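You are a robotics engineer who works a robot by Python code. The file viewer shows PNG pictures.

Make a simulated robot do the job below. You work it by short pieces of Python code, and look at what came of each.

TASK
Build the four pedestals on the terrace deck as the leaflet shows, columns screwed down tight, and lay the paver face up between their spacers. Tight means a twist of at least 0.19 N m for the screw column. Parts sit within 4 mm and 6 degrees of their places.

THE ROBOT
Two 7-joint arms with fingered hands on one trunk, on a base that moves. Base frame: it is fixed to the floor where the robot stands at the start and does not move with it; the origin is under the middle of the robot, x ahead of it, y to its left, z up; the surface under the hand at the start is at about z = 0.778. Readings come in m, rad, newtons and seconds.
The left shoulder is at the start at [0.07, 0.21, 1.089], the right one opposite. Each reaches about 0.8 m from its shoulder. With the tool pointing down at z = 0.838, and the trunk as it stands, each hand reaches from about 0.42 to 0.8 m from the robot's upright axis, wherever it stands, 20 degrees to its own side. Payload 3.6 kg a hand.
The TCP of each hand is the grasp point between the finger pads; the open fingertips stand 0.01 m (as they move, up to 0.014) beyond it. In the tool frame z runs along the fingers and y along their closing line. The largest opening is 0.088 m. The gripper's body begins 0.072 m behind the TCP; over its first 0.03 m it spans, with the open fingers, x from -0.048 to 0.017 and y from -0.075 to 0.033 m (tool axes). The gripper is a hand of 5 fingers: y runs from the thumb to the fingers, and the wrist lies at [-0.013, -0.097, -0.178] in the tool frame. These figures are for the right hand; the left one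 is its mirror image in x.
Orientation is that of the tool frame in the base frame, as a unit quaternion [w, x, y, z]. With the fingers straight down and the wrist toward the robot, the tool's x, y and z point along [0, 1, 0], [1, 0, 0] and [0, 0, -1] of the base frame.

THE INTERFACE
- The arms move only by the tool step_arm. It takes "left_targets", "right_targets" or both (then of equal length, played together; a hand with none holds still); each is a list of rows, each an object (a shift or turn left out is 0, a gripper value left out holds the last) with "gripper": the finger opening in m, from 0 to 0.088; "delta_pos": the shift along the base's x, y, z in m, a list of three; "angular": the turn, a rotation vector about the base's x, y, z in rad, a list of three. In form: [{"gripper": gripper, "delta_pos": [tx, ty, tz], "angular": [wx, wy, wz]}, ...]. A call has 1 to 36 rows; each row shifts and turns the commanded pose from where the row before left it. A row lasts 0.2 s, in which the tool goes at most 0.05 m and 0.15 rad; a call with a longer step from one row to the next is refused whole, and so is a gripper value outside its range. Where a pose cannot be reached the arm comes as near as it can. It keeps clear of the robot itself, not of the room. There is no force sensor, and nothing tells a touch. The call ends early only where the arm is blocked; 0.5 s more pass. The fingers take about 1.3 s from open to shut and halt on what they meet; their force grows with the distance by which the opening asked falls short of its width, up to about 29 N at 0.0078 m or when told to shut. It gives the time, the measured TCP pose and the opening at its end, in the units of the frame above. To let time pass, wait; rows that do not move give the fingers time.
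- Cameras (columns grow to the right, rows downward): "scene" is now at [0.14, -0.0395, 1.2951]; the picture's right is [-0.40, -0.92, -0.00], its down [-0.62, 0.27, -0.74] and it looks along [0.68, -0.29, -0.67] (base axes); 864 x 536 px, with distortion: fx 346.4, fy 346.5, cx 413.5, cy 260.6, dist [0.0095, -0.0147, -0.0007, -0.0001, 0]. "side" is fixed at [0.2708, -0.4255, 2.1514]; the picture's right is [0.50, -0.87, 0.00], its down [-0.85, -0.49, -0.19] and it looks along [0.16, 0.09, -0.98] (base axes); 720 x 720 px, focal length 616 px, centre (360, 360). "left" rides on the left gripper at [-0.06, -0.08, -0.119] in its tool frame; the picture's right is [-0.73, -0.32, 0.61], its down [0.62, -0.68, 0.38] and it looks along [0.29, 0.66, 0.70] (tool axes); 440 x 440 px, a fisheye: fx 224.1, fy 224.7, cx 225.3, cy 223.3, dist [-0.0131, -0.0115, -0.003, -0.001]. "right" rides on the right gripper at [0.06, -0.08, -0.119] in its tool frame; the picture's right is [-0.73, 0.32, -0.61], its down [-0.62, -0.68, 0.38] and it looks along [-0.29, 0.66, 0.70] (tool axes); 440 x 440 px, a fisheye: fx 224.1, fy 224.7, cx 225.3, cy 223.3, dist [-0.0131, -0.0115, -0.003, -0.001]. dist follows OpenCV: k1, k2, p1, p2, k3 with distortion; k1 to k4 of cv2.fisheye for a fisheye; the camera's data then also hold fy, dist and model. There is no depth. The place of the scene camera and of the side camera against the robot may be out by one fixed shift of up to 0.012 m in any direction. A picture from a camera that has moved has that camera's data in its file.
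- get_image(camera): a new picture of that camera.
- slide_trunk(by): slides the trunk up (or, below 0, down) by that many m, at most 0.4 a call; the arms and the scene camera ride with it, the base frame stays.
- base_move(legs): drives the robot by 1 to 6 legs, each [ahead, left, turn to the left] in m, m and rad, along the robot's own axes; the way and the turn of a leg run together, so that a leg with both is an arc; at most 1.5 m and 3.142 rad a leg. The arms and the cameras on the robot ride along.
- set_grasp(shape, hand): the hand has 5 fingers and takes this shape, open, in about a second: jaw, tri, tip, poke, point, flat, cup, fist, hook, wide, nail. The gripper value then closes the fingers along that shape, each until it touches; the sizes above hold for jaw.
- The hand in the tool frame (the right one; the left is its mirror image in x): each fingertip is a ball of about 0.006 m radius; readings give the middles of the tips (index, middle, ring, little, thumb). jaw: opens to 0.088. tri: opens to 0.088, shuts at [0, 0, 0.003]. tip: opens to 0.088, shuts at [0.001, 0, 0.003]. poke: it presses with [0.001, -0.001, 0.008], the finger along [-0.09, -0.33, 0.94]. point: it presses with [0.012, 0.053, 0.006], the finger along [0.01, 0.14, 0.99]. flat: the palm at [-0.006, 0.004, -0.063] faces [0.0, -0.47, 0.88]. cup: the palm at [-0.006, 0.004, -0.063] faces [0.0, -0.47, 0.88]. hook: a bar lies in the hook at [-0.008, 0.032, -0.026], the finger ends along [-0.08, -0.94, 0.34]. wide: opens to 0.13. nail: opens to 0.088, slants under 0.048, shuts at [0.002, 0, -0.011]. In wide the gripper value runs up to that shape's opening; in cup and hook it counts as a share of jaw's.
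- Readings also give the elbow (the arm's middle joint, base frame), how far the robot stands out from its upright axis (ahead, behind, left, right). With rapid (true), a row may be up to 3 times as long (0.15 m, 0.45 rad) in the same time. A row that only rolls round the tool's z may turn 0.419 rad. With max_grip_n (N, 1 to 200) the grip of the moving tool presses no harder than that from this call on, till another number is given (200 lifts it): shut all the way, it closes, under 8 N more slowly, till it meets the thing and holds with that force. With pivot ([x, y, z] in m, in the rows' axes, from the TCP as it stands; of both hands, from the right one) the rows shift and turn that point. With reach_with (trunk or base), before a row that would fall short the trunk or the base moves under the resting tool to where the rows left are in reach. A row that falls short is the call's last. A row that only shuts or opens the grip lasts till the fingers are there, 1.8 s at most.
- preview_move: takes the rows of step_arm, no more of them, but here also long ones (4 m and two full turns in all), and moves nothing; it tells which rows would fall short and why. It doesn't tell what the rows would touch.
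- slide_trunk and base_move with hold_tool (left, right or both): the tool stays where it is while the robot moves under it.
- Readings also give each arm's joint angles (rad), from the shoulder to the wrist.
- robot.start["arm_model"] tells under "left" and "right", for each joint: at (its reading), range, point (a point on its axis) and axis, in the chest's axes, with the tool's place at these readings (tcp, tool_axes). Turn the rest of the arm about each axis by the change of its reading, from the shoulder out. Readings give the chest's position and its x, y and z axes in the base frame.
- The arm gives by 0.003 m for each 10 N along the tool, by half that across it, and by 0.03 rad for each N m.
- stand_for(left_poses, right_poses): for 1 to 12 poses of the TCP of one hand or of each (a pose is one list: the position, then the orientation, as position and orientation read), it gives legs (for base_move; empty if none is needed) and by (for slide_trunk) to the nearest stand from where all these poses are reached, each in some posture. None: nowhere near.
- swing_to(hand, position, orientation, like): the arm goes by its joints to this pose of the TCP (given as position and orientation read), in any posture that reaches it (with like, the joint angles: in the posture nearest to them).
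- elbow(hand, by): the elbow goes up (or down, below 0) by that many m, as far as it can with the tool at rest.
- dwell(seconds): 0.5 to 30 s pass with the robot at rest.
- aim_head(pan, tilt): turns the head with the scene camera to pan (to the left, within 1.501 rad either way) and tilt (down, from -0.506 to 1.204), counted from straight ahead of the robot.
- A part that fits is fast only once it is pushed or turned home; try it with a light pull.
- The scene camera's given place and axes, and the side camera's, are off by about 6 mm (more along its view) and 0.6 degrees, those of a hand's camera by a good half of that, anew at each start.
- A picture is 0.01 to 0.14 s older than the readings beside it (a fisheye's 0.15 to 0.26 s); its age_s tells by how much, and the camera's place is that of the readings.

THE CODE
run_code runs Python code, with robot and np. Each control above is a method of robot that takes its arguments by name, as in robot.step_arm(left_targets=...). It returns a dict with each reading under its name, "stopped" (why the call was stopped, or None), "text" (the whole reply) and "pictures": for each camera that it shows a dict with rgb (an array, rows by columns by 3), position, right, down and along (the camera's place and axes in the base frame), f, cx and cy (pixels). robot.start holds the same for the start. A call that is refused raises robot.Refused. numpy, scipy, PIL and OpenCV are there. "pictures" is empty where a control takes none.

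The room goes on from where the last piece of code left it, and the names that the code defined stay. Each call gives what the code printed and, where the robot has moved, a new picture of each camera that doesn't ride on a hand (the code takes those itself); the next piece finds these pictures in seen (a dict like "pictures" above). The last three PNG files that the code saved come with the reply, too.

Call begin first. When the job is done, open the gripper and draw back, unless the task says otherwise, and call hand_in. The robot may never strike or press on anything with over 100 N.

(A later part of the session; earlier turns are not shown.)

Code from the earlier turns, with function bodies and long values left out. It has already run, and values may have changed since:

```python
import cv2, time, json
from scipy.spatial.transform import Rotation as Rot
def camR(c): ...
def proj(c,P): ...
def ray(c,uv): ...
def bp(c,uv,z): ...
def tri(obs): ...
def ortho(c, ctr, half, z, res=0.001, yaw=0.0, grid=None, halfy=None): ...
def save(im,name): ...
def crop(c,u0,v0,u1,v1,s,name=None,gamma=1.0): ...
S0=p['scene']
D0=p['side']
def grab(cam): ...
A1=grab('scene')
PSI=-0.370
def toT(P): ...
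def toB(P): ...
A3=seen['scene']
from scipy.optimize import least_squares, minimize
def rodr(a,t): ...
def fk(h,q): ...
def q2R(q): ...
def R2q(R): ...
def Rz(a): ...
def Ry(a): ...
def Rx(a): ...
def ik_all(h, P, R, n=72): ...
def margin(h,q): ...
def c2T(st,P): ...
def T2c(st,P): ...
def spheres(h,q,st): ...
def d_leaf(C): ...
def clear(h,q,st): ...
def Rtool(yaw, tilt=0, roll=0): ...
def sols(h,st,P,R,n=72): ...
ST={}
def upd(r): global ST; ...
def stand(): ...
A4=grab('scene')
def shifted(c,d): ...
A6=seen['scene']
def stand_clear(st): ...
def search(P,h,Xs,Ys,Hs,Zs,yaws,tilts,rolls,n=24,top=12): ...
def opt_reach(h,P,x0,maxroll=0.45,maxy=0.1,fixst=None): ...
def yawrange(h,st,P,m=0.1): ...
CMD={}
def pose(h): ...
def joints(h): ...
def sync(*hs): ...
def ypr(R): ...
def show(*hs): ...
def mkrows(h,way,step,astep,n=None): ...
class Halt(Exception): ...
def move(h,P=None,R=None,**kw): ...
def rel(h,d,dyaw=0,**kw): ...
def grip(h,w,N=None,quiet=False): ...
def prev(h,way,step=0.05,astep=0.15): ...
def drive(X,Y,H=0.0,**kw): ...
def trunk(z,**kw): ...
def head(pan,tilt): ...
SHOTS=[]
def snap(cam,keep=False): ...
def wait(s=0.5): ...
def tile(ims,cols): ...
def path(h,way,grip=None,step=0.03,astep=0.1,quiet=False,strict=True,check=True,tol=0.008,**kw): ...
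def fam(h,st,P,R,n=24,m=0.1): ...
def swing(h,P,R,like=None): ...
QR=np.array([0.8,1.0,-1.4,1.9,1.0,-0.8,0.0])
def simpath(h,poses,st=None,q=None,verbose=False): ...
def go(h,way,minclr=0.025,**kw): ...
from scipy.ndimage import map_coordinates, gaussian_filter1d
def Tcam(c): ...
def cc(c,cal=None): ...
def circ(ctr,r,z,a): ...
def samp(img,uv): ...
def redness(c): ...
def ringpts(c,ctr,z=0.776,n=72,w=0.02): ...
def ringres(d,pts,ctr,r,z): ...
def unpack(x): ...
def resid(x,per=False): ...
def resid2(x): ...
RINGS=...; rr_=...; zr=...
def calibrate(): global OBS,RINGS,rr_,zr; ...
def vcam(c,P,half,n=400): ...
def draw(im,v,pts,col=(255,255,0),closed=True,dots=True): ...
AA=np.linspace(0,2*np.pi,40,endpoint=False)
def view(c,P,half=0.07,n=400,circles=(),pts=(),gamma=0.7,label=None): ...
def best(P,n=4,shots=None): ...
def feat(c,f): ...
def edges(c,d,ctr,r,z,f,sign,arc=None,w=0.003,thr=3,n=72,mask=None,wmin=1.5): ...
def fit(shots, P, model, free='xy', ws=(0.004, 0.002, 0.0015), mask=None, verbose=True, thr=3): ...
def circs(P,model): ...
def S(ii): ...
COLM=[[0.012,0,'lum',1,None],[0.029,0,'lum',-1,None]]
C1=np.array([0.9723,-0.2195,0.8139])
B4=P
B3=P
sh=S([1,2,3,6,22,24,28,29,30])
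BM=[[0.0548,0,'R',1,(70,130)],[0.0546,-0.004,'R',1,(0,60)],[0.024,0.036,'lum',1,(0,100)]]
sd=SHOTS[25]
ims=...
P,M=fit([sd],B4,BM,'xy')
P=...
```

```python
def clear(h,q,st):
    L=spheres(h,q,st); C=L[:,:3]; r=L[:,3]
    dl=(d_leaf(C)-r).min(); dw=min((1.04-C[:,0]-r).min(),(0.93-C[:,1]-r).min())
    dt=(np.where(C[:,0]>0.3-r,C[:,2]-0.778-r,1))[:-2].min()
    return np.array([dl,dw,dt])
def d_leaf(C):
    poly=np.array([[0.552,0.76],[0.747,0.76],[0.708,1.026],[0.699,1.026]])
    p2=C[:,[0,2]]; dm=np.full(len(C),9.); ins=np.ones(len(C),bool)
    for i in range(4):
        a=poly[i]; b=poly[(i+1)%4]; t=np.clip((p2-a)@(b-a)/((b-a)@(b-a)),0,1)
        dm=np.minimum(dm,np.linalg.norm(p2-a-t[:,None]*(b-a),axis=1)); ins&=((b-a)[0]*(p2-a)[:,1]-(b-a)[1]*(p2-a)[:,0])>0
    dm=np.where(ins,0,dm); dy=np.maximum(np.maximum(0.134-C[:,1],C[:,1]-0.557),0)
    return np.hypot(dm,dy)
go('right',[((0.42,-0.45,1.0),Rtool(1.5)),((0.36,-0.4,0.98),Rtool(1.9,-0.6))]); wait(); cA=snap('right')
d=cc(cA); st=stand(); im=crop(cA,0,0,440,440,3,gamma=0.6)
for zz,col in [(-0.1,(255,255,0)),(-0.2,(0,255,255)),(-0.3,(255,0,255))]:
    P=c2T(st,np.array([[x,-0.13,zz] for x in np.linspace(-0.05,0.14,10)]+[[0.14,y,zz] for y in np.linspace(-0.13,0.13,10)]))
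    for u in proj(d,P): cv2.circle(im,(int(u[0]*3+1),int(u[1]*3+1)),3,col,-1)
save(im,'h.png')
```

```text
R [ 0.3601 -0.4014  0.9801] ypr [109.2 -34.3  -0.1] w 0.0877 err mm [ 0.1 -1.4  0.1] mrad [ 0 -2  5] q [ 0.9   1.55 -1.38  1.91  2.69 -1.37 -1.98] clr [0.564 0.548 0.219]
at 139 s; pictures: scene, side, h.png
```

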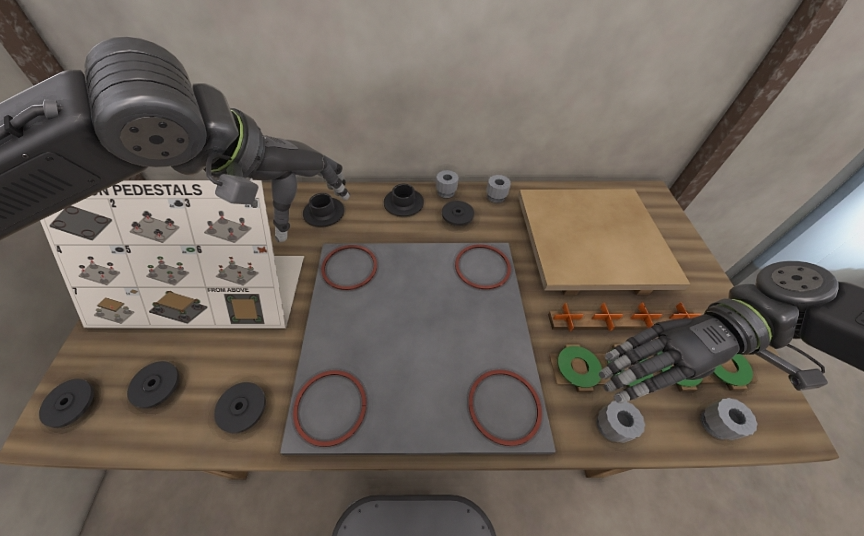

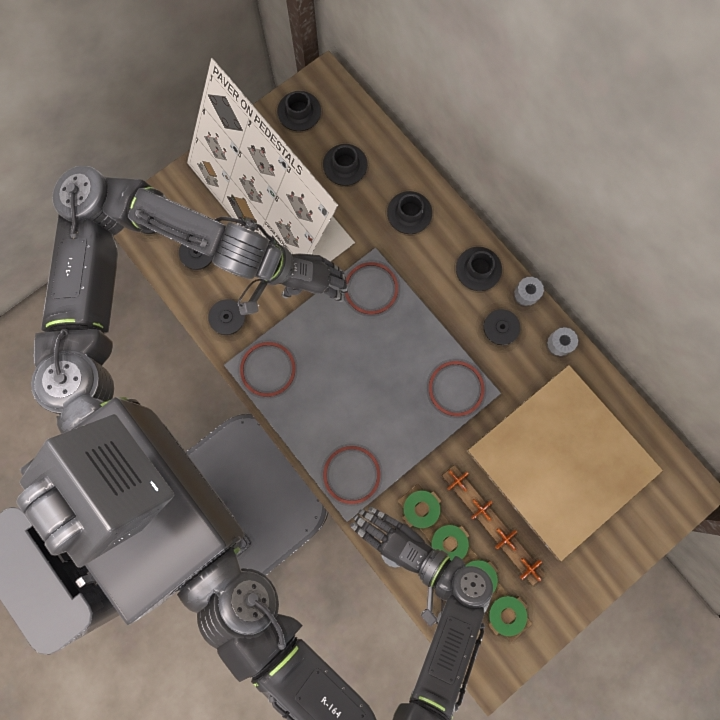

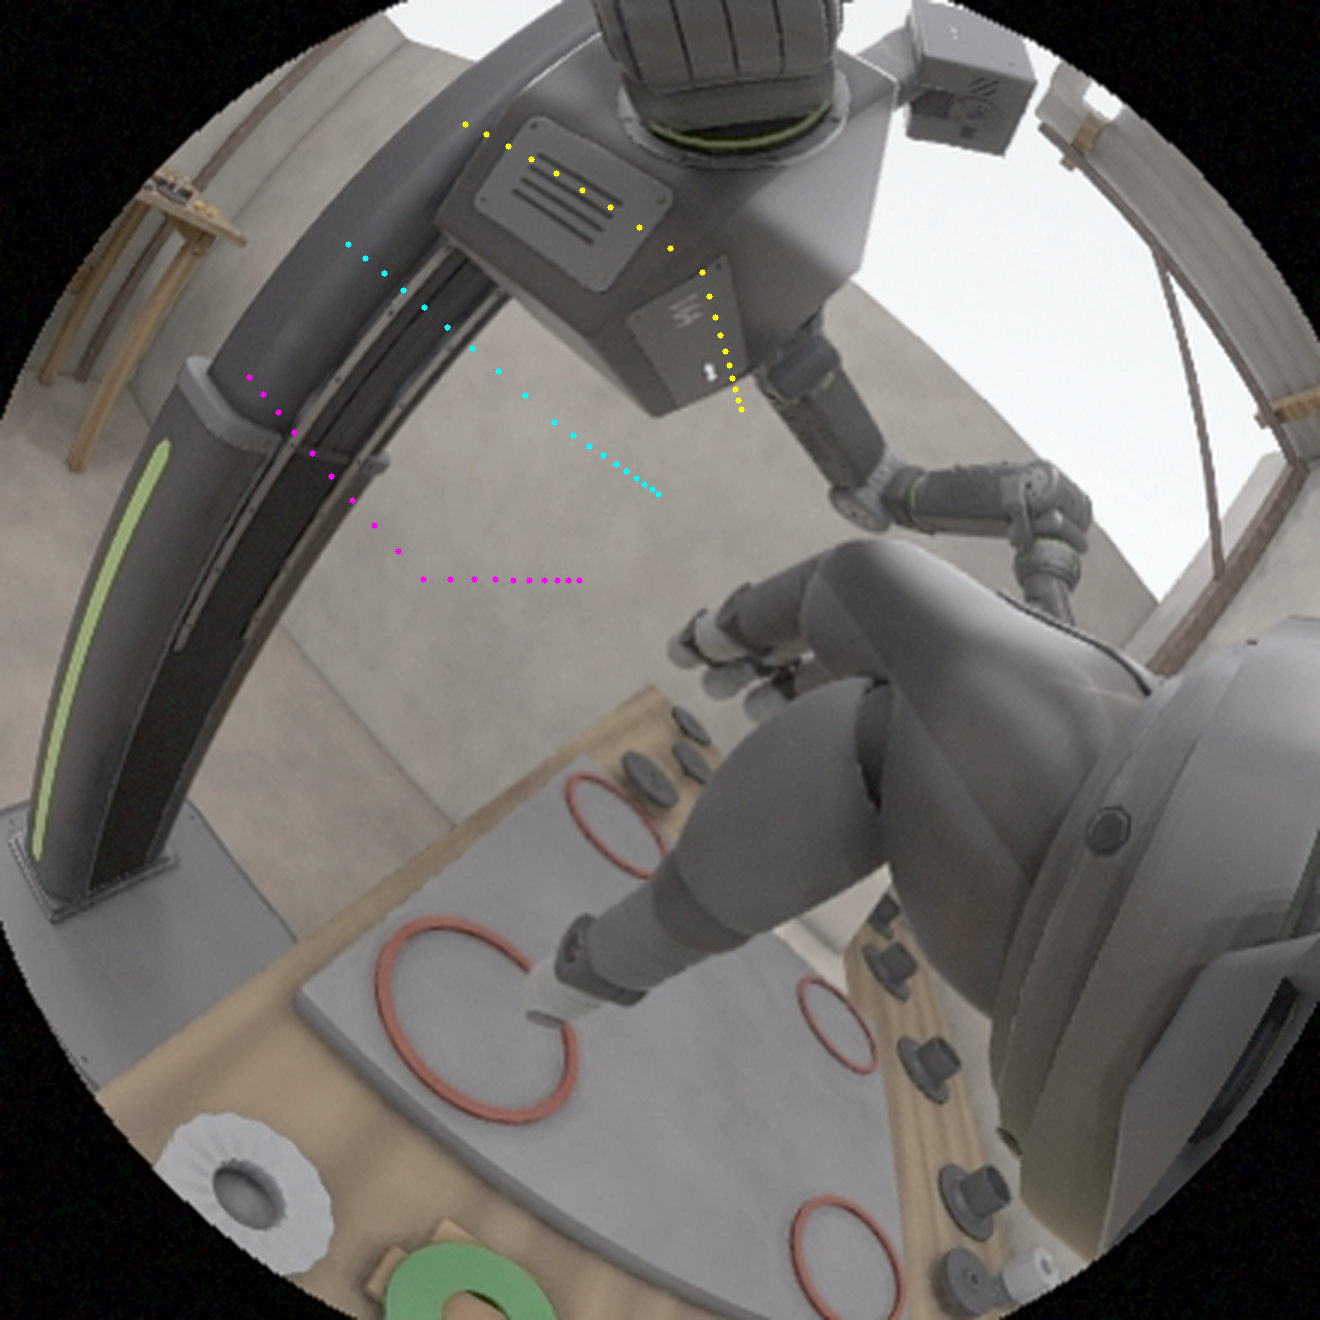

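```python
def bestq(h,st,P,R,ref=None,wc=0,n=72):
    Q=sols(h,st,np.array(P,float),R,n)
    if not len(Q): return None
    ref=QR if ref is None else np.array(ref)
    cost=0.15*((Q-ref)**2*[1,1,1,0,1,0.3,0.3]).sum(1)-np.minimum(margin(h,Q),0.5)*2
    if wc: cost=cost-wc*np.array([min(clear(h,q,st).min(),0.08) for q in Q])
    return Q[np.argmin(cost)]
def servo(h,P,R=None,tol=0.0004,atol=0.004,n=3,quiet=False):
    P=np.array(P,float); R=CMD[h][1] if R is None else R
    for i in range(n):
        Pm,Rm=pose(h); e=P-Pm; ea=Rot.from_matrix(R@Rm.T).as_rotvec()
        if np.linalg.norm(e)<tol and np.linalg.norm(ea)<atol: break
        CMD[h]=(Pm,Rm); path(h,[(P,R)],quiet=True,check=False)
    CMD[h]=(P,R)
    if not quiet: show(h)
def shape(h,s):
    upd(robot.set_grasp(shape=s,hand=h)); print(h,s,ST[h+'_fingertips'],ST[h+'_grip_width'])
go('right',[((0.42,-0.45,1.0),Rtool(1.5)),((0.55,-0.42,1.02),Rtool(0.6))])
shape('right','tri'); shape('left','tri')
st=stand(); Pp=c2T(st,[0.42,0.3,0.03]); print(Pp,bestq('left',st,Pp,Rtool(-0.4)))
go('left',[(Pp,Rtool(-0.4))])
for st in [(0.27,0.1,0,1.15),(0.27,0.12,0.2,1.15),(0.27,0.12,0.35,1.15)]:
    print(st,round(stand_clear(st),3))
    for nm,P,y in [('B4',(*B4[:2],0.79),0.1),('B3',(*B3[:2],0.79),0.5),('B3',(*B3[:2],0.79),0.9),('FR',(*RINGS['FR'],0.81),0.3),('FL',(*RINGS['FL'],0.81),0.7)]:
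        q=bestq('right',st,P,Rtool(y),wc=10); print('  ',nm,y,None if q is None else (np.round(q,2),round(margin('right',q),2),np.round(clear('right',q,st),3)))
```

```text
R [ 0.5508 -0.4215  1.0199] ypr [34.6 -0.   0.3] w 0.0877 err mm [ 0.8 -1.5 -0.1] mrad [5 3 4] q [ 1.06  1.39 -1.09  2.04  1.47 -0.95  0.03] clr [0.526 0.423 0.269]
right tri [[0.0072, 0.0487, 0.0029], [-0.0065, 0.05, 0.0026], [-0.0223, -0.0064, -0.043], [-0.0313, -0.0074, -0.0481], [-0.0004, -0.0497, 0.0012]] 0.0864
left tri [[-0.0075, 0.049, 0.0023], [0.0073, 0.0503, 0.0027], [0.0212, -0.0063, -0.0422], [0.031, -0.0064, -0.0479], [0.0, -0.0499, 0.0008]] 0.0864
[0.4984 0.1733 1.2513] [ 0.171   2.1604  0.1848  2.0297  2.1978 -0.9705  0.0952]
L [0.4993 0.1745 1.2532] ypr [-22.7  -0.5  -0.3] w 0.0864 err mm [0.9 1.1 1.9] mrad [-9 -6  3] q [ 2.53  1.36 -1.89  2.02  1.84 -1.41  0.31] clr [0.276 0.471 0.501]
(0.27, 0.1, 0, 1.15) 0.065
   B4 0.1 (array([ 1.05,  0.58, -1.27,  1.18,  0.81, -0.86,  0.63]), np.float64(0.56), array([0.185, 0.041, 0.039]))
   B3 0.5 (array([ 1.1 ,  0.23, -1.38,  1.14,  0.82, -0.86,  0.52]), np.float64(0.56), array([0.035, 0.077, 0.039]))
   B3 0.9 (array([ 1.1 ,  0.22, -1.3 ,  0.99,  1.23, -0.81, -0.22]), np.float64(0.6), array([0.055, 0.083, 0.039]))
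   FR 0.3 (array([-0.06,  1.52, -0.44,  1.95,  1.12, -0.5 ,  0.29]), np.float64(0.56), array([0.36 , 0.272, 0.059]))
   FL 0.7 (array([ 0.84,  0.84, -1.31,  2.13,  0.65, -1.02,  0.63]), np.float64(0.38), array([0.072, 0.275, 0.059]))
(0.27, 0.12, 0.2, 1.15) 0.039
   B4 0.1 (array([ 0.97,  0.96, -1.25,  1.41,  0.83, -0.81,  0.75]), np.float64(0.61), array([0.185, 0.041, 0.039]))
   B3 0.5 (array([ 1.04,  0.61, -1.34,  1.44,  0.77, -0.89,  0.67]), np.float64(0.53), array([0.035, 0.076, 0.039]))
   B3 0.9 (array([ 1.01,  0.6 , -1.25,  1.32,  1.17, -0.8 , -0.05]), np.float64(0.61), array([0.055, 0.083, 0.039]))
   FR 0.3 (array([ 0.74,  1.84, -1.51,  1.97,  1.2 , -0.17,  0.32]), np.float64(0.55), array([0.36 , 0.271, 0.06 ]))
   FL 0.7 (array([ 0.77,  1.19, -1.32,  2.29,  0.57, -0.89,  0.81]), np.float64(0.23), array([0.072, 0.275, 0.059]))
(0.27, 0.12, 0.35, 1.15) 0.02
   B4 0.1 (array([ 0.96,  1.21, -1.36,  1.53,  0.83, -0.72,  0.91]), np.float64(0.7), array([0.185, 0.041, 0.039]))
   B3 0.5 (array([ 1.  ,  0.85, -1.33,  1.59,  0.74, -0.87,  0.79]), np.float64(0.54), array([0.035, 0.076, 0.039]))
   B3 0.9 (array([ 0.95,  0.85, -1.23,  1.48,  1.15, -0.75,  0.07]), np.float64(0.66), array([0.055, 0.083, 0.039]))
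   FR 0.3 (array([ 0.84,  2.01, -1.75,  1.98,  1.42, -0.03,  0.11]), np.float64(0.53), array([0.358, 0.271, 0.06 ]))
   FL 0.7 (array([ 0.73,  1.42, -1.38,  2.37,  0.44, -0.8 ,  1.  ]), np.float64(0.14), array([0.071, 0.275, 0.059]))
at 148 s; pictures: scene, side
```

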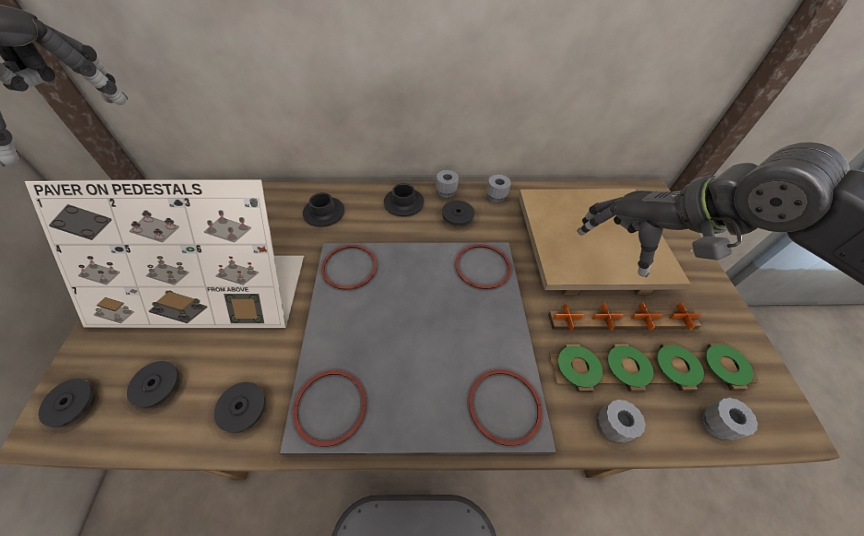

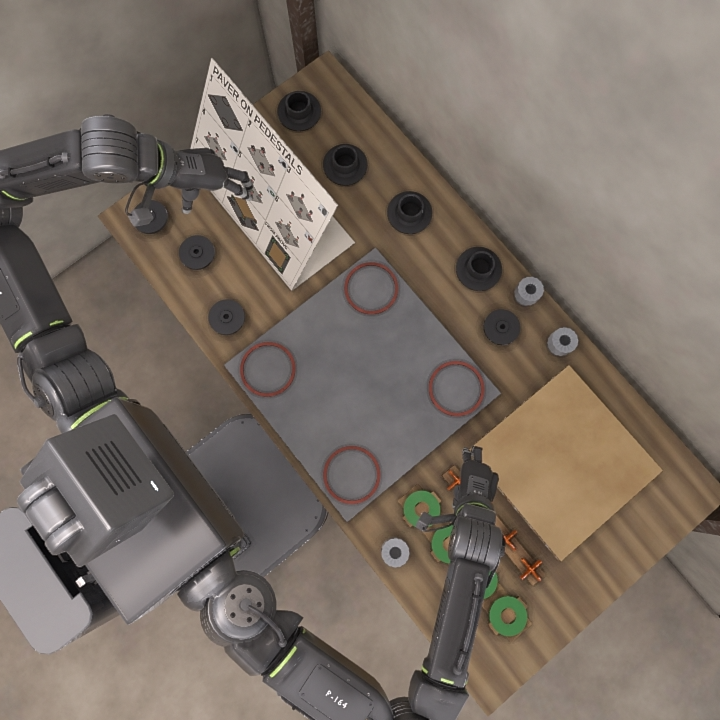

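```python
def ringcheck(c,ks=None):
    out={}
    for k in ks or RINGS:
        ob=ringpts(c,RINGS[k],zr,w=0.014)
        if len(ob)>20:
            d=cc(c); f=least_squares(lambda p:ringres(d,ob.mean(1),p,rr_,zr),RINGS[k],loss='soft_l1',f_scale=0.4,x_scale=1e-3); out[k]=np.round((f.x-RINGS[k])*1000,1)
    return out
drive(0.08,0.1); drive(0.26,0.1); trunk(1.16)
head(-0.4,0.95); wait(); c=snap('scene'); print(ringcheck(c)); show()
c=snap('right'); print(ringcheck(c))
```

```text
stand [ 0.0793  0.1042 -0.0011  1.2192] odo [0.1098, 0.0633, -0.374]
stand [ 0.2633  0.0951 -0.003   1.2189] odo [0.2782, -0.0075, -0.375]
stand [ 0.2631  0.0936 -0.0029  1.1638]
{'FL': array([0.1, 0.2]), 'FR': array([0.1, 0.3]), 'NL': array([-0. ,  0.2]), 'NR': array([-0. ,  0.3])}
L [0.6857 0.3932 1.1948] ypr [-23.   -0.4  -0.2] w 0.0864 err mm [ 0.1 -0.1 -0.5] mrad [ 1  1 -2] q [ 2.52  1.36 -1.89  2.02  1.83 -1.4   0.31] clr [0.173 0.266 0.341]
R [ 0.7326 -0.2015  0.961 ] ypr [34.3 -0.   0.3] w 0.0864 err mm [ 0.1  0.  -0.4] mrad [0 0 0] q [ 1.1   1.4  -1.13  2.04  1.48 -0.94  0.03] clr [0.302 0.239 0.211]
{'FL': array([0.1, 1.5]), 'FR': array([-0.6,  0.1])}
at 155 s; pictures: scene, side
```

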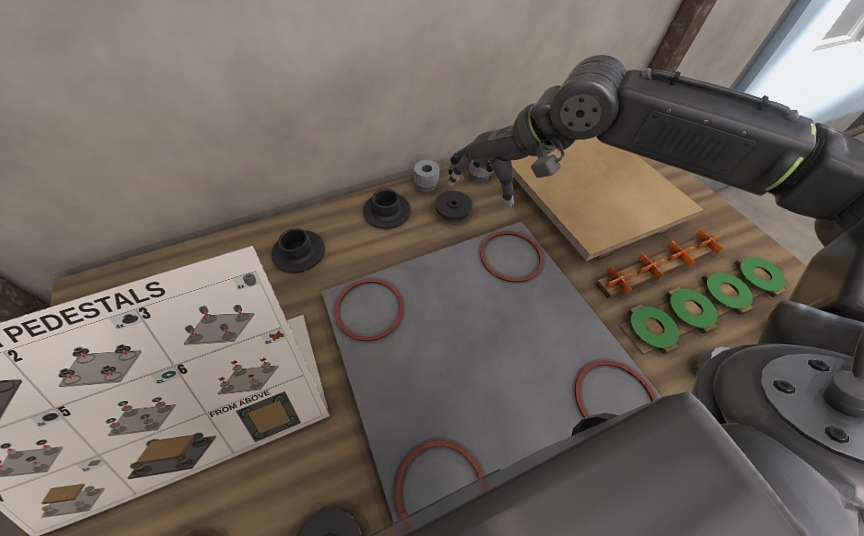

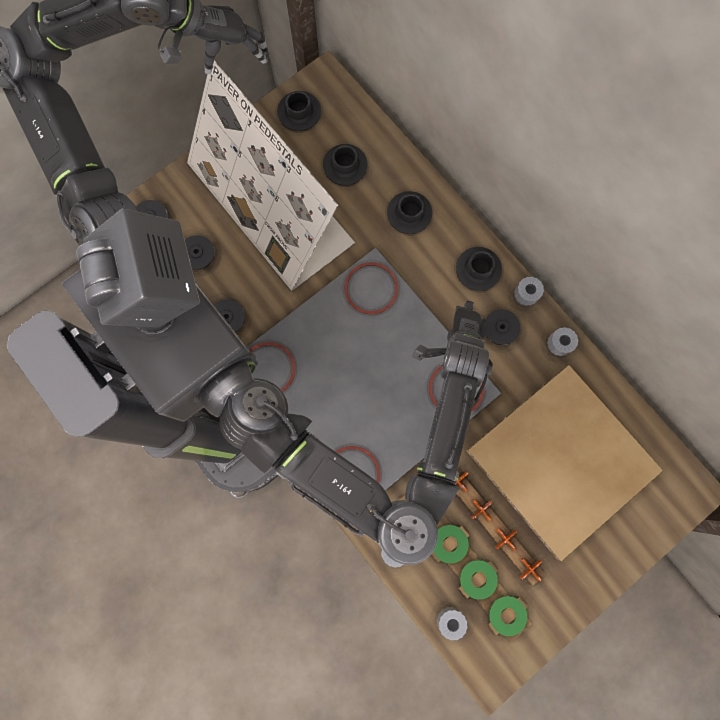

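```python
h='right'; R=Rtool(0.35)
go(h,[((B4[0]-0.06,B4[1],0.92),R),((B4[0],B4[1],0.85),R)]); servo(h,(B4[0],B4[1],0.85),R); wait()
c1=snap('right'); c2=snap('scene')
P,_=fit([c1],B4,BM,'xy'); P,_=fit([c2],B4,BM,'xy')
go(h,[((B4[0],B4[1],0.791),R)],step=0.015); servo(h,(B4[0],B4[1],0.791),R); wait()
c3=snap('right'); c4=snap('scene')
save(tile([view(c,B4+[0,0,0.03],0.09,500,circles=circs(B4,BM)) for c in (c1,c2,c3,c4)],2),'v.png')
```

```text
R [ 0.9317 -0.1019  0.8502] ypr [20.1  0.3 -0. ] w 0.0864 err mm [ 1.6 -0.3  0.2] mrad [-2  5  0] q [ 1.12  0.59 -1.2   1.17  1.06 -0.88  0.21] clr [0.206 0.038 0.1  ]
R [ 0.9308 -0.1023  0.8499] ypr [20.1  0.2 -0.1] w 0.0864 err mm [ 0.7 -0.8 -0.1] mrad [-3  3  0] q [ 1.11  0.6  -1.2   1.19  1.06 -0.89  0.22] clr [0.205 0.04  0.101]
  P [ 0.9299 -0.0985  0.7661] n 73 inl 58 med px 0.4 
  P [ 0.9302 -0.1004  0.7661] n 85 inl 85 med px 0.15 
R [ 0.9294 -0.1004  0.7922] ypr [20.1  0.3 -0.2] w 0.0864 err mm [-0.7  1.2  1.2] mrad [-5  4  2] q [ 1.06  0.55 -1.25  1.07  1.06 -0.77  0.18] clr [0.199 0.043 0.042]
R [ 0.9301 -0.1011  0.7904] ypr [20.1 -0.2  0.1] w 0.0864 err mm [-0.   0.5 -0.6] mrad [ 3 -3  0] q [ 1.06  0.55 -1.25  1.06  1.06 -0.75  0.18] clr [0.199 0.041 0.041]
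at 164 s; pictures: scene, side, v.png
```

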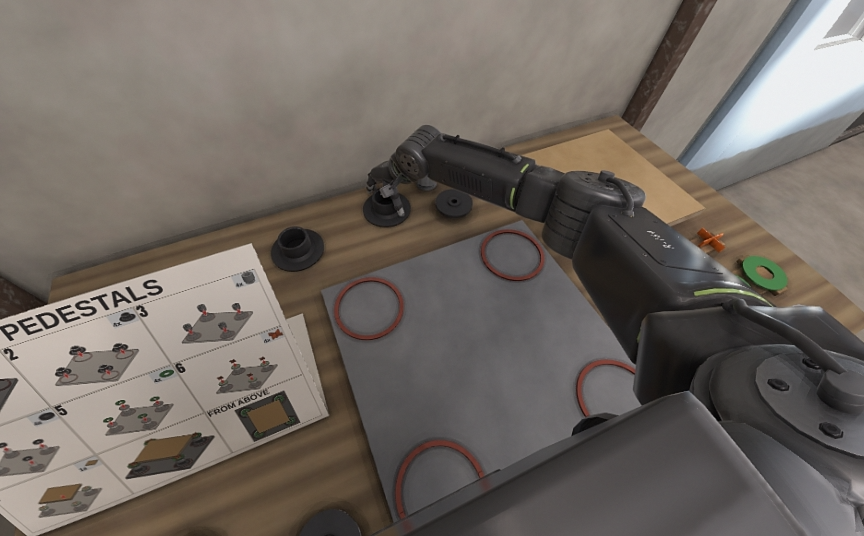

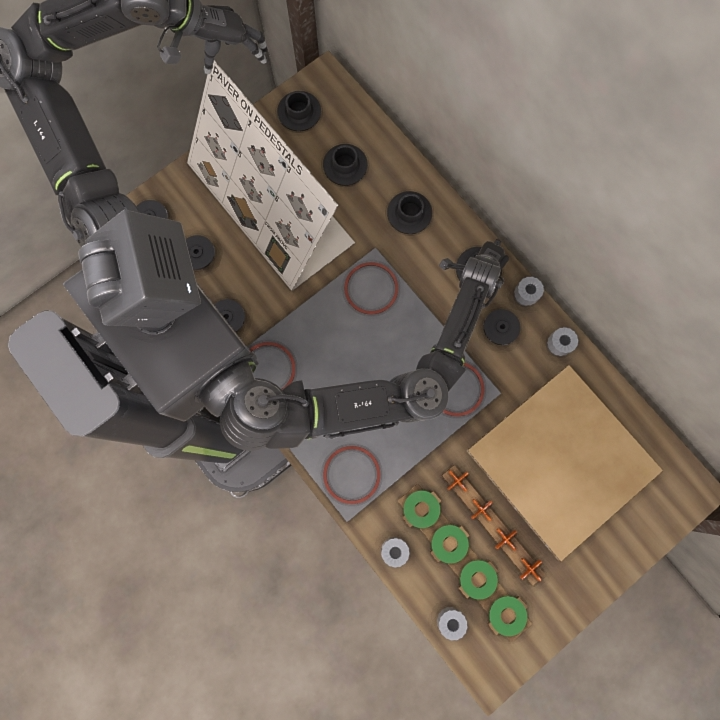

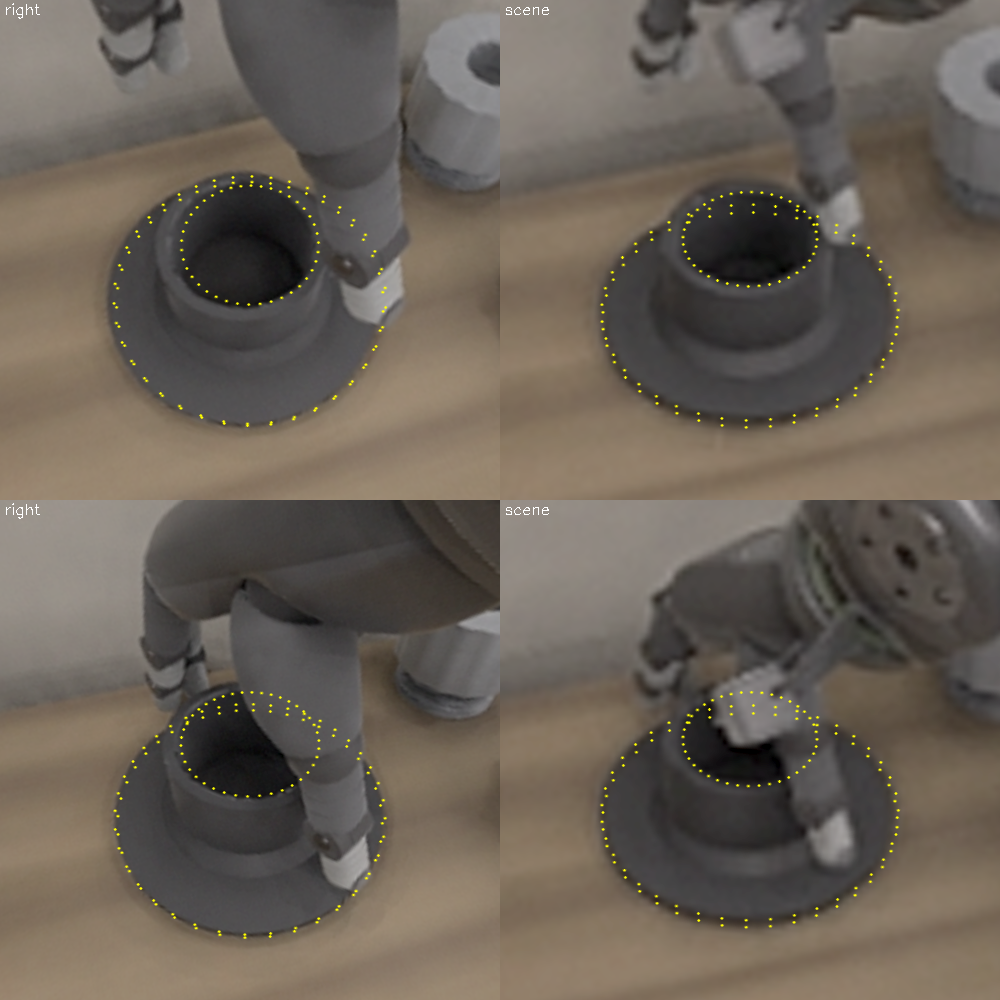

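```python
grip(h,0.0,12); print(ST['right_fingertips']); wait()
c1=snap('right'); c2=snap('scene')
rel(h,(0,0,0.02),step=0.008); rel(h,(0,0,0.05),step=0.02); wait(); show(h)
c3=snap('right'); c4=snap('scene'); Pm=pose(h)[0]; G4=np.array([Pm[0],Pm[1],Pm[2]-0.7904+0.7661])
save(tile([view(c,B4+[0,0,0.03],0.09,500,circles=circs(B4,BM)) for c in (c1,c2)]+[view(c,G4+[0,0,0.03],0.09,500,circles=circs(G4,BM)) for c in (c3,c4)],2),'v.png')
```

```text
R [ 0.93   -0.1011  0.7902] ypr [20.1 -0.2  0.1] w 0.0529 err mm [-0.1  0.4 -0.8] mrad [ 3 -3  0] q [ 1.06  0.55 -1.25  1.06  1.06 -0.75  0.18] clr [0.199 0.04  0.041]
[[0.0074, 0.0315, 0.0034], [-0.0073, 0.0318, 0.0025], [-0.0209, -0.0054, -0.049], [-0.0289, -0.0064, -0.0542], [0.0003, -0.034, 0.0034]]
R [ 0.9312 -0.1006  0.81  ] ypr [20.1 -0.2  0.1] w 0.0522 err mm [ 1.  1. -1.] mrad [ 3 -3  0] q [ 1.08  0.57 -1.24  1.12  1.06 -0.8   0.2 ] clr [0.199 0.041 0.061]
R [ 0.9293 -0.1005  0.8622] ypr [20.1 -0.2  0.1] w 0.0522 err mm [-0.8  1.   1.2] mrad [ 3 -3  0] q [ 1.15  0.62 -1.23  1.22  1.08 -0.89  0.25] clr [0.204 0.04  0.112]
R [ 0.9294 -0.1006  0.8624] ypr [20.1 -0.2  0.1] w 0.0522 err mm [-0.8  1.   1.4] mrad [ 3 -3  0] q [ 1.15  0.62 -1.23  1.22  1.08 -0.9   0.25] clr [0.204 0.04  0.112]
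at 169 s; pictures: scene, side, v.png
```

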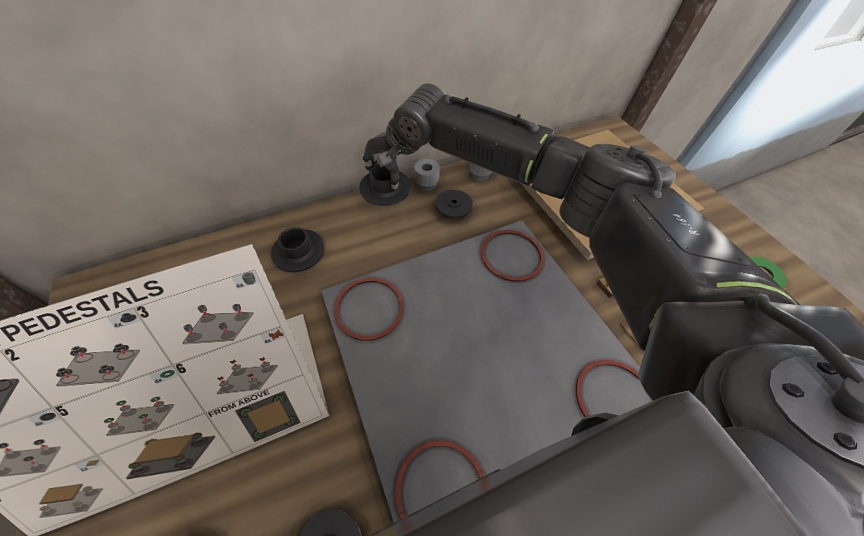

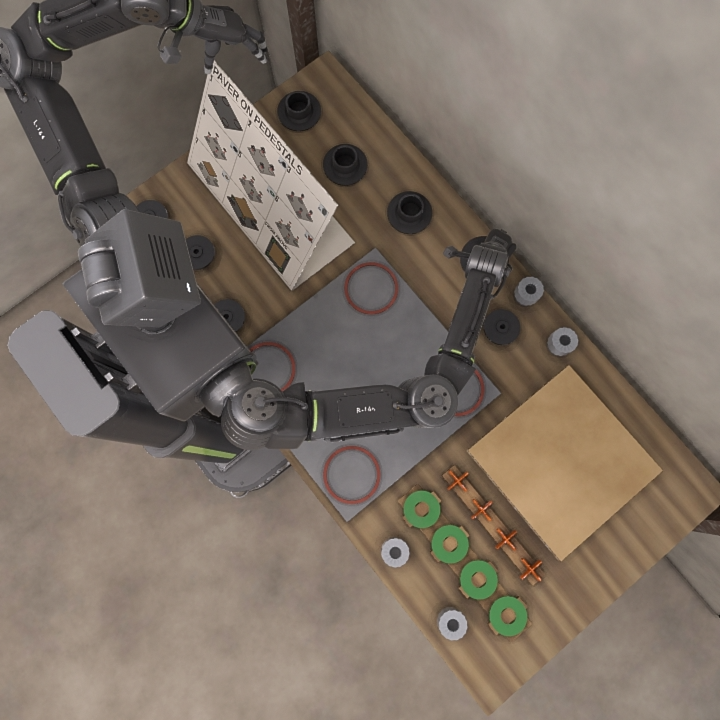

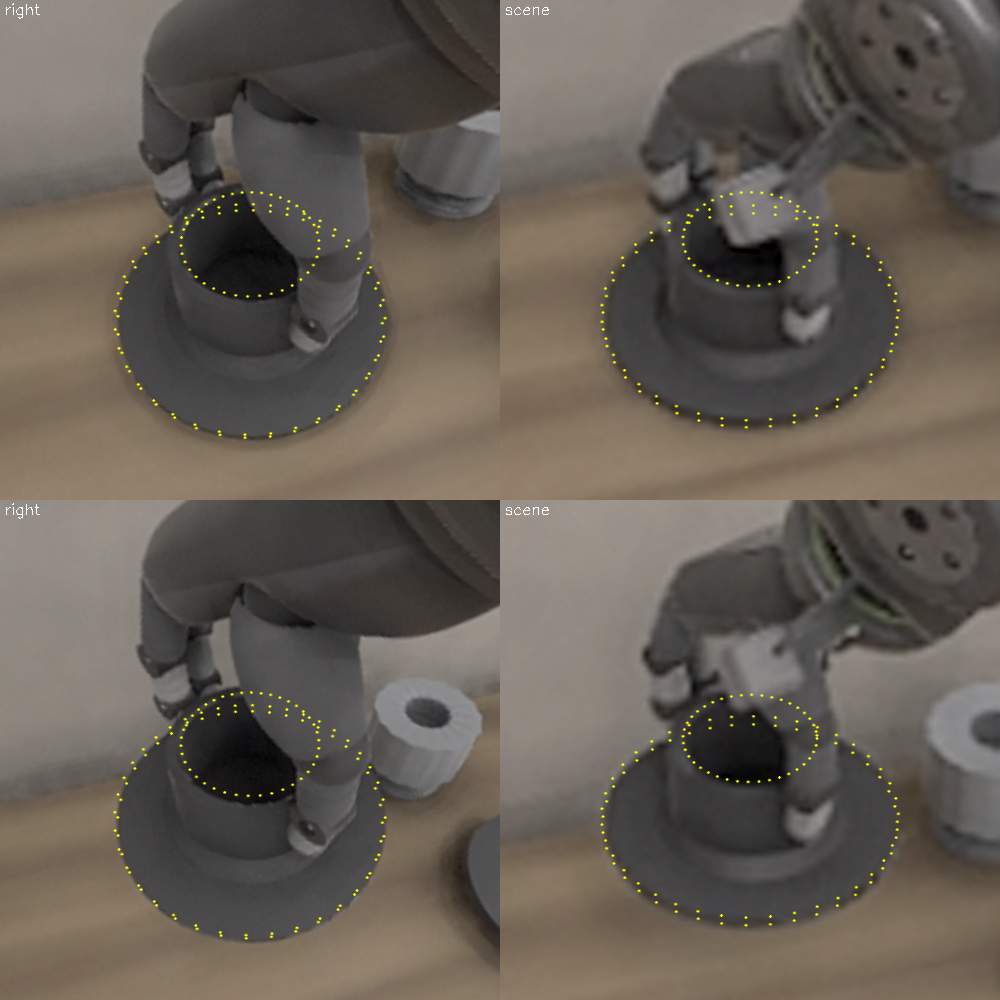

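```python
def xcam(d,P,Ro):
    e=dict(d); R=Ro.T@camR(d); e['position']=Ro.T@(d['position']-P); e['right'],e['down'],e['along']=R.T; return e
def tiltR(t): return Rot.from_rotvec([t[0],t[1],0]).as_matrix()
def fit5(shots,P,model,free='xyzt',t0=(0,0),ws=(0.004,0.002,0.0015),thr=3,verbose=True,mask=None,sz=None,stl=0.05):
    P=np.array(P,float); t=np.array(t0,float); D=[cc(c) for c in shots]; P00=P.copy(); t00=t.copy()
    m_=np.array(['x' in free,'y' in free,'z' in free,'t' in free,'t' in free]); sc=np.array([1,1,1,20,20])
    def un(x):
        v=np.zeros(5); v[m_]=x; v*=sc; return P+v[:3],t+v[3:]
    for w in ws:
        E=[(d,m,edges(c,xcam(d,P,tiltR(t)),np.zeros(2),m[0],m[1],m[2],m[3],m[4],w,thr=thr,mask=mask)) for c,d in zip(shots,D) for m in model]
        E=[e for e in E if len(e[2])>2]
        if not E: print('no edges'); return P,t
        def res(x):
            Q,u=un(x); Ro=tiltR(u)
            r=np.concatenate([ringres(xcam(d,Q,Ro),e,np.zeros(2),m[0],m[1]) for d,m,e in E])/0.4
            return np.concatenate([r/(1+r*r)**0.375*0.5,(Q-P00)/np.array([0.01,0.01,sz or 0.01]),(u-t00)/stl])
        o=least_squares(res,np.zeros(m_.sum()),x_scale=1e-3); P,t=un(o.x)
    if verbose:
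        r=np.concatenate([ringres(xcam(d,P,tiltR(t)),e,np.zeros(2),m[0],m[1]) for d,m,e in E])
        print('  P',np.round(P,4),'tilt deg',np.round(np.degrees(t),1),'n',len(r),'inl',int((np.abs(r)<0.6).sum()),'med',round(float(np.median(np.abs(r))),2))
    return P,t
def view5(c,P,t,model,half=0.08,n=450,dz=0.0,extra=(),gamma=0.7):
    v=vcam(c,np.array(P)+[0,0,dz],half,n); im=(255*(v['rgb']/255.)**gamma).astype(np.uint8)
    for m in model: draw(im,v,P+circ((0,0),m[0],m[1],AA)@tiltR(t).T)
    for k in extra: draw(im,v,circ(k[:2],k[3],k[2],AA),(0,255,255))
    cv2.putText(im,c['name'],(4,14),cv2.FONT_HERSHEY_SIMPLEX,0.5,(255,255,255),1); return im
P,t=fit5([c3,c4],G4,BM); Pm,Rm=pose(h); off=Rm.T@(P-Pm); print('in hand',off)
R=Rtool(0.5); T=np.array([*RINGS['FR'],0.7795+0.004+0.009])
go(h,[((0.80,-0.2,0.88),R),(T-R@off+[0,0,0.03],R)]); go(h,[(T-R@off,R)],step=0.012); servo(h,T-R@off,R); wait()
c1=snap('right'); c2=snap('scene'); print(ringcheck(c1,['FR']),ringcheck(c2))
BM2=[[0.0548,0,'lum',1,(70,130)],[0.0546,-0.004,'lum',1,(0,60)],[0.024,0.036,'lum',1,(0,100)]]
P,t=fit5([c1,c2],T,BM2)
save(tile([view5(c,P,t,BM,n=600,extra=[(*RINGS['FR'],0.7825,0.056),(*RINGS['FR'],0.7825,0.063)]) for c in (c1,c2)],2),'v.png')
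```

```text
P [ 0.9284 -0.101   0.8373] tilt deg [-1.5 -1.1] n 144 inl 126 med 0.32
in hand [ 0.     -0.0012  0.0251]
R [ 0.7008 -0.2856  0.848 ] ypr [28.6 -0.3 -0.2] w 0.0519 err mm [ 1.2 -0.4  0.4] mrad [ 0 -6 -1] q [ 0.78  1.54 -1.21  1.92  1.51 -0.53 -0.17] clr [0.385 0.271 0.097]
R [ 0.6997 -0.2837  0.8168] ypr [28.6 -0.3 -0. ] w 0.0519 err mm [ 0.2  1.5 -0.8] mrad [ 2 -5 -1] q [ 0.73  1.5  -1.24  1.88  1.46 -0.46 -0.16] clr [0.381 0.272 0.068]
R [ 0.7015 -0.2857  0.8174] ypr [28.7 -0.2  0.2] w 0.0519 err mm [ 1.9 -0.5 -0.2] mrad [ 4 -1  0] q [ 0.74  1.5  -1.24  1.87  1.47 -0.47 -0.18] clr [0.381 0.271 0.068]
{} {'FL': array([0. , 0.2]), 'NL': array([-0.1,  0.2]), 'NR': array([-0. ,  0.3])}
  P [ 0.6951 -0.286   0.7912] tilt deg [0.1 4.8] n 106 inl 80 med 0.21
at 176 s; pictures: scene, side, v.png
```

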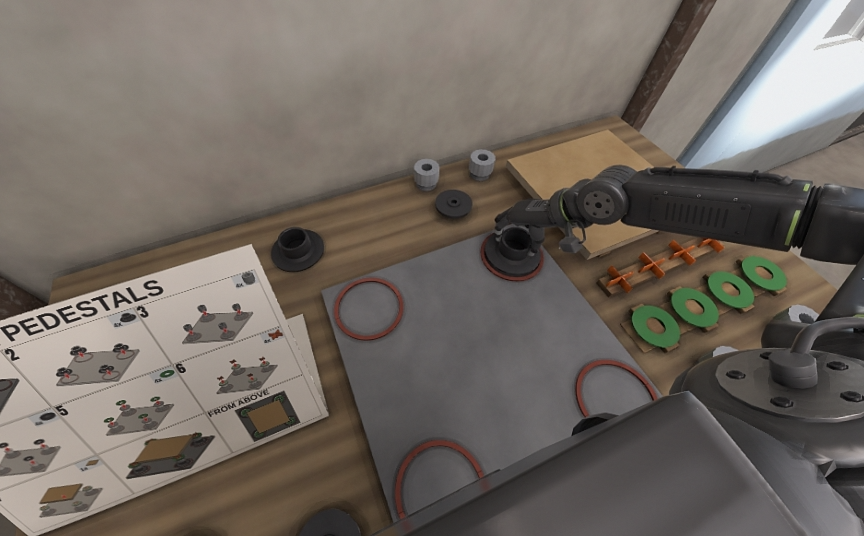

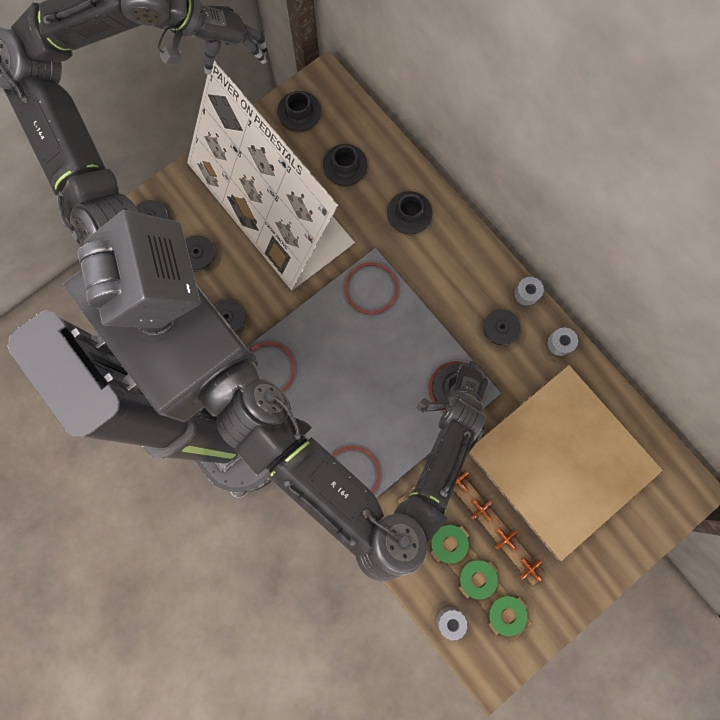

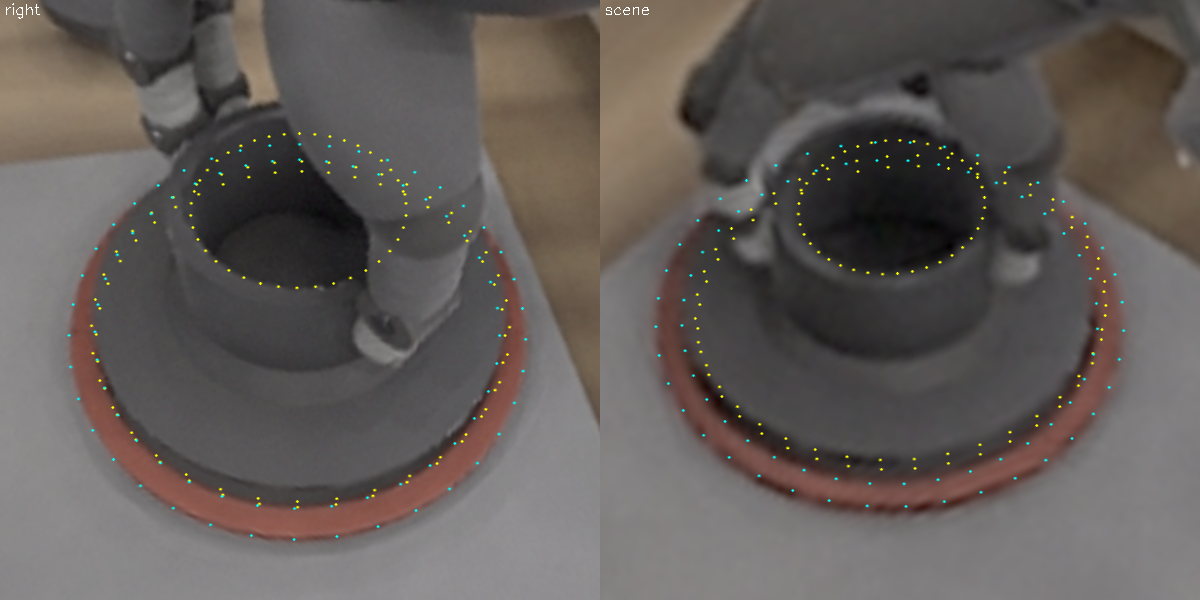

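```python
def nudge(h,d,rv=(0,0,0),**kw):
    return upd(robot.step_arm(**{h+'_targets':[dict(delta_pos=[float(v) for v in toB(d)],angular=[float(v) for v in toB(rv)])]},**kw))
Pt=T-R@off
for i in range(8):
    Pm,Rm=pose(h); e=Pt-Pm; t0=ST['clock']; nudge(h,e*0.7); P1=pose(h)[0]; 
    print('cmd',np.round(e*700,1),'moved',np.round((P1-Pm)*1000,1),'err',np.round((P1-Pt)*1000,1),np.round(ypr(pose(h)[1]),2),round(ST['clock']-t0,2),np.round(stand(),4))
for i in range(3): wait(); print(np.round((pose(h)[0]-Pt)*1000,1),np.round(ypr(pose(h)[1]),2))
```

```text
cmd [-1.3  0.4  0.3] moved [-1.8  2.1  0.7] err [0.  1.6 0.3] [28.65 -0.17  0.15] 0.5 [ 0.2635  0.0929 -0.0029  1.1599]
cmd [-0.  -1.1 -0.2] moved [-0.8 -1.8  0.3] err [-0.8 -0.2  0.6] [28.65 -0.17  0.15] 0.5 [ 0.2635  0.0929 -0.0029  1.1599]
cmd [ 0.5  0.2 -0.4] moved [-0.2 -0.2 -0.2] err [-0.9 -0.4  0.4] [28.65 -0.17  0.15] 0.2 [ 0.2635  0.0929 -0.0029  1.1599]
cmd [ 0.6  0.3 -0.3] moved [ 2.   0.6 -0.9] err [ 1.1  0.2 -0.5] [28.65 -0.17  0.15] 0.8 [ 0.2635  0.0929 -0.0029  1.1599]
cmd [-0.8 -0.1  0.4] moved [ 0.1 -0.4  0.2] err [ 1.3 -0.2 -0.3] [28.65 -0.17  0.15] 0.3 [ 0.2635  0.0929 -0.0029  1.1599]
cmd [-0.9  0.1  0.2] moved [-2.   0.2  0.1] err [-0.7 -0.  -0.2] [28.66 -0.16 -0.01] 0.5 [ 0.2635  0.0929 -0.0029  1.1599]
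cmd [0.5 0.  0.1] moved [-0.1  0.1 -0.1] err [-0.9  0.  -0.3] [28.65 -0.17  0.15] 0.3 [ 0.2635  0.0929 -0.0029  1.1599]
cmd [ 0.6 -0.   0.2] moved [ 0.  -0.1  0.1] err [-0.8 -0.  -0.2] [28.65 -0.17  0.15] 0.3 [ 0.2635  0.0929 -0.0029  1.1599]
[-0.2 -0.1  0.1] [28.65 -0.17  0.15]
[-0.2 -0.1  0.1] [28.65 -0.17  0.15]
[-0.2 -0.1  0.1] [28.65 -0.17  0.15]
at 180 s; pictures: scene, side
```

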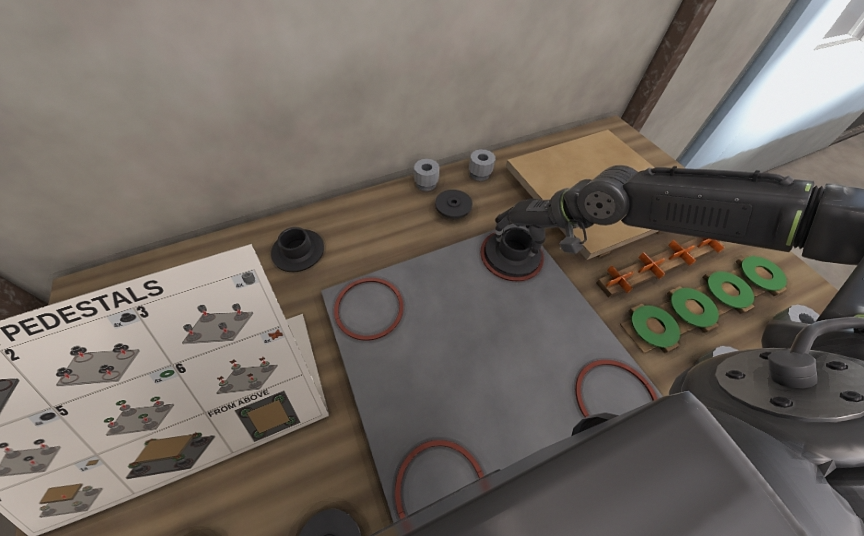

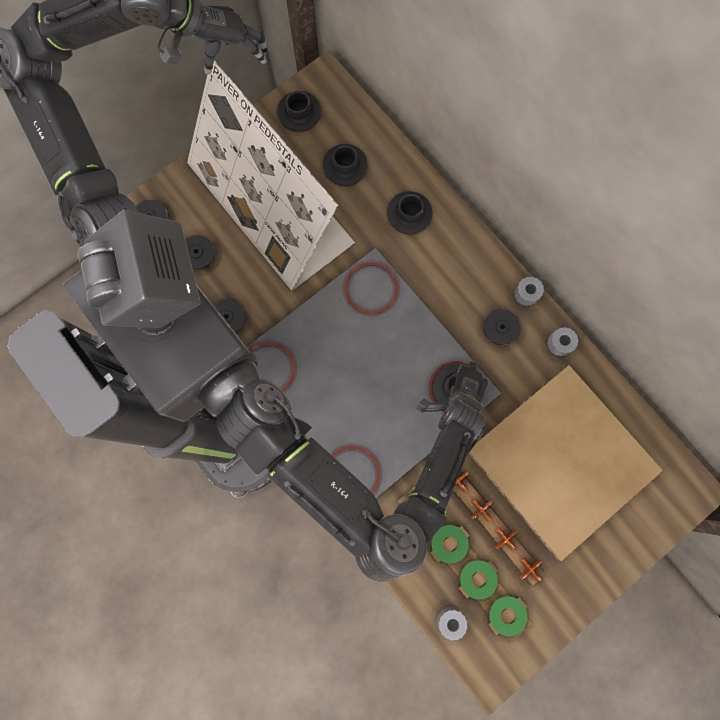

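```python
MNT={}
for hh in ('left','right'):
    o_=[];r_=[]
    for c in SHOTS:
        if c['name']==hh:
            d=Tcam(c); Pm,Rm=c['pose']; o_.append(Rm.T@(d['position']-Pm)); r_.append(Rot.from_matrix(Rm.T@camR(d)))
    o_=np.array(o_); rr=Rot.concatenate(r_); m=rr.mean(); MNT[hh]=(o_.mean(0),m.as_matrix())
    print(hh,o_.mean(0),'sd mm',o_.std(0)*1000,'sd mrad',(rr*m.inv()).as_rotvec().std(0)*1000)
def campose(c):
    d=Tcam(c); o_,Rm=MNT[c['name']]; R=camR(d)@Rm.T; return d['position']-R@o_,R
for dd in [(0,0,0.003),(0.002,0,0),(0,0.002,0),(-0.002,0,0),(0,-0.002,0),(0,0,-0.003)]:
    nudge(h,dd); wait(); c=snap('right'); Pc,Rc=campose(c)
    print(dd,'read',np.round((pose(h)[0]-Pt)*1000,1),np.round(ypr(pose(h)[1]),2),'cam',np.round((Pc-Pt)*1000,1),np.round(ypr(Rc),2))
```

```text
left [-0.0594 -0.0794 -0.1193] sd mm [0.902  0.7991 0.5221] sd mrad [1.6032 1.1902 1.3771]
right [ 0.0604 -0.0805 -0.1192] sd mm [0.7651 0.9937 0.9428] sd mrad [1.5863 1.4827 1.0794]
(0, 0, 0.003) read [-0.1  0.7  3.1] [28.65 -0.17  0.15] cam [-1.6 -0.4  3. ] [28.6  -0.26 -0.04]
(0.002, 0, 0) read [ 1.3 -1.1  2.1] [28.65 -0.17  0.15] cam [ 1.4 -0.6  3.5] [28.62 -0.19  0.05]
(0, 0.002, 0) read [1.2 3.  3. ] [28.65 -0.17  0.15] cam [1.5 1.6 3. ] [28.64 -0.2   0.03]
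(-0.002, 0, 0) read [0.9 2.3 3.4] [28.65 -0.17  0.15] cam [-0.4  1.5  2.4] [28.57 -0.21  0.03]
(0, -0.002, 0) read [0.9 0.5 3.1] [28.65 -0.17  0.15] cam [-1.3 -0.5  1.8] [28.59 -0.22  0.04]
(0, 0, -0.003) read [-0.4 -0.4 -1. ] [28.65 -0.17  0.15] cam [-1.1 -0.1 -0.2] [28.55 -0.18  0.12]
at 188 s; pictures: scene, side
```

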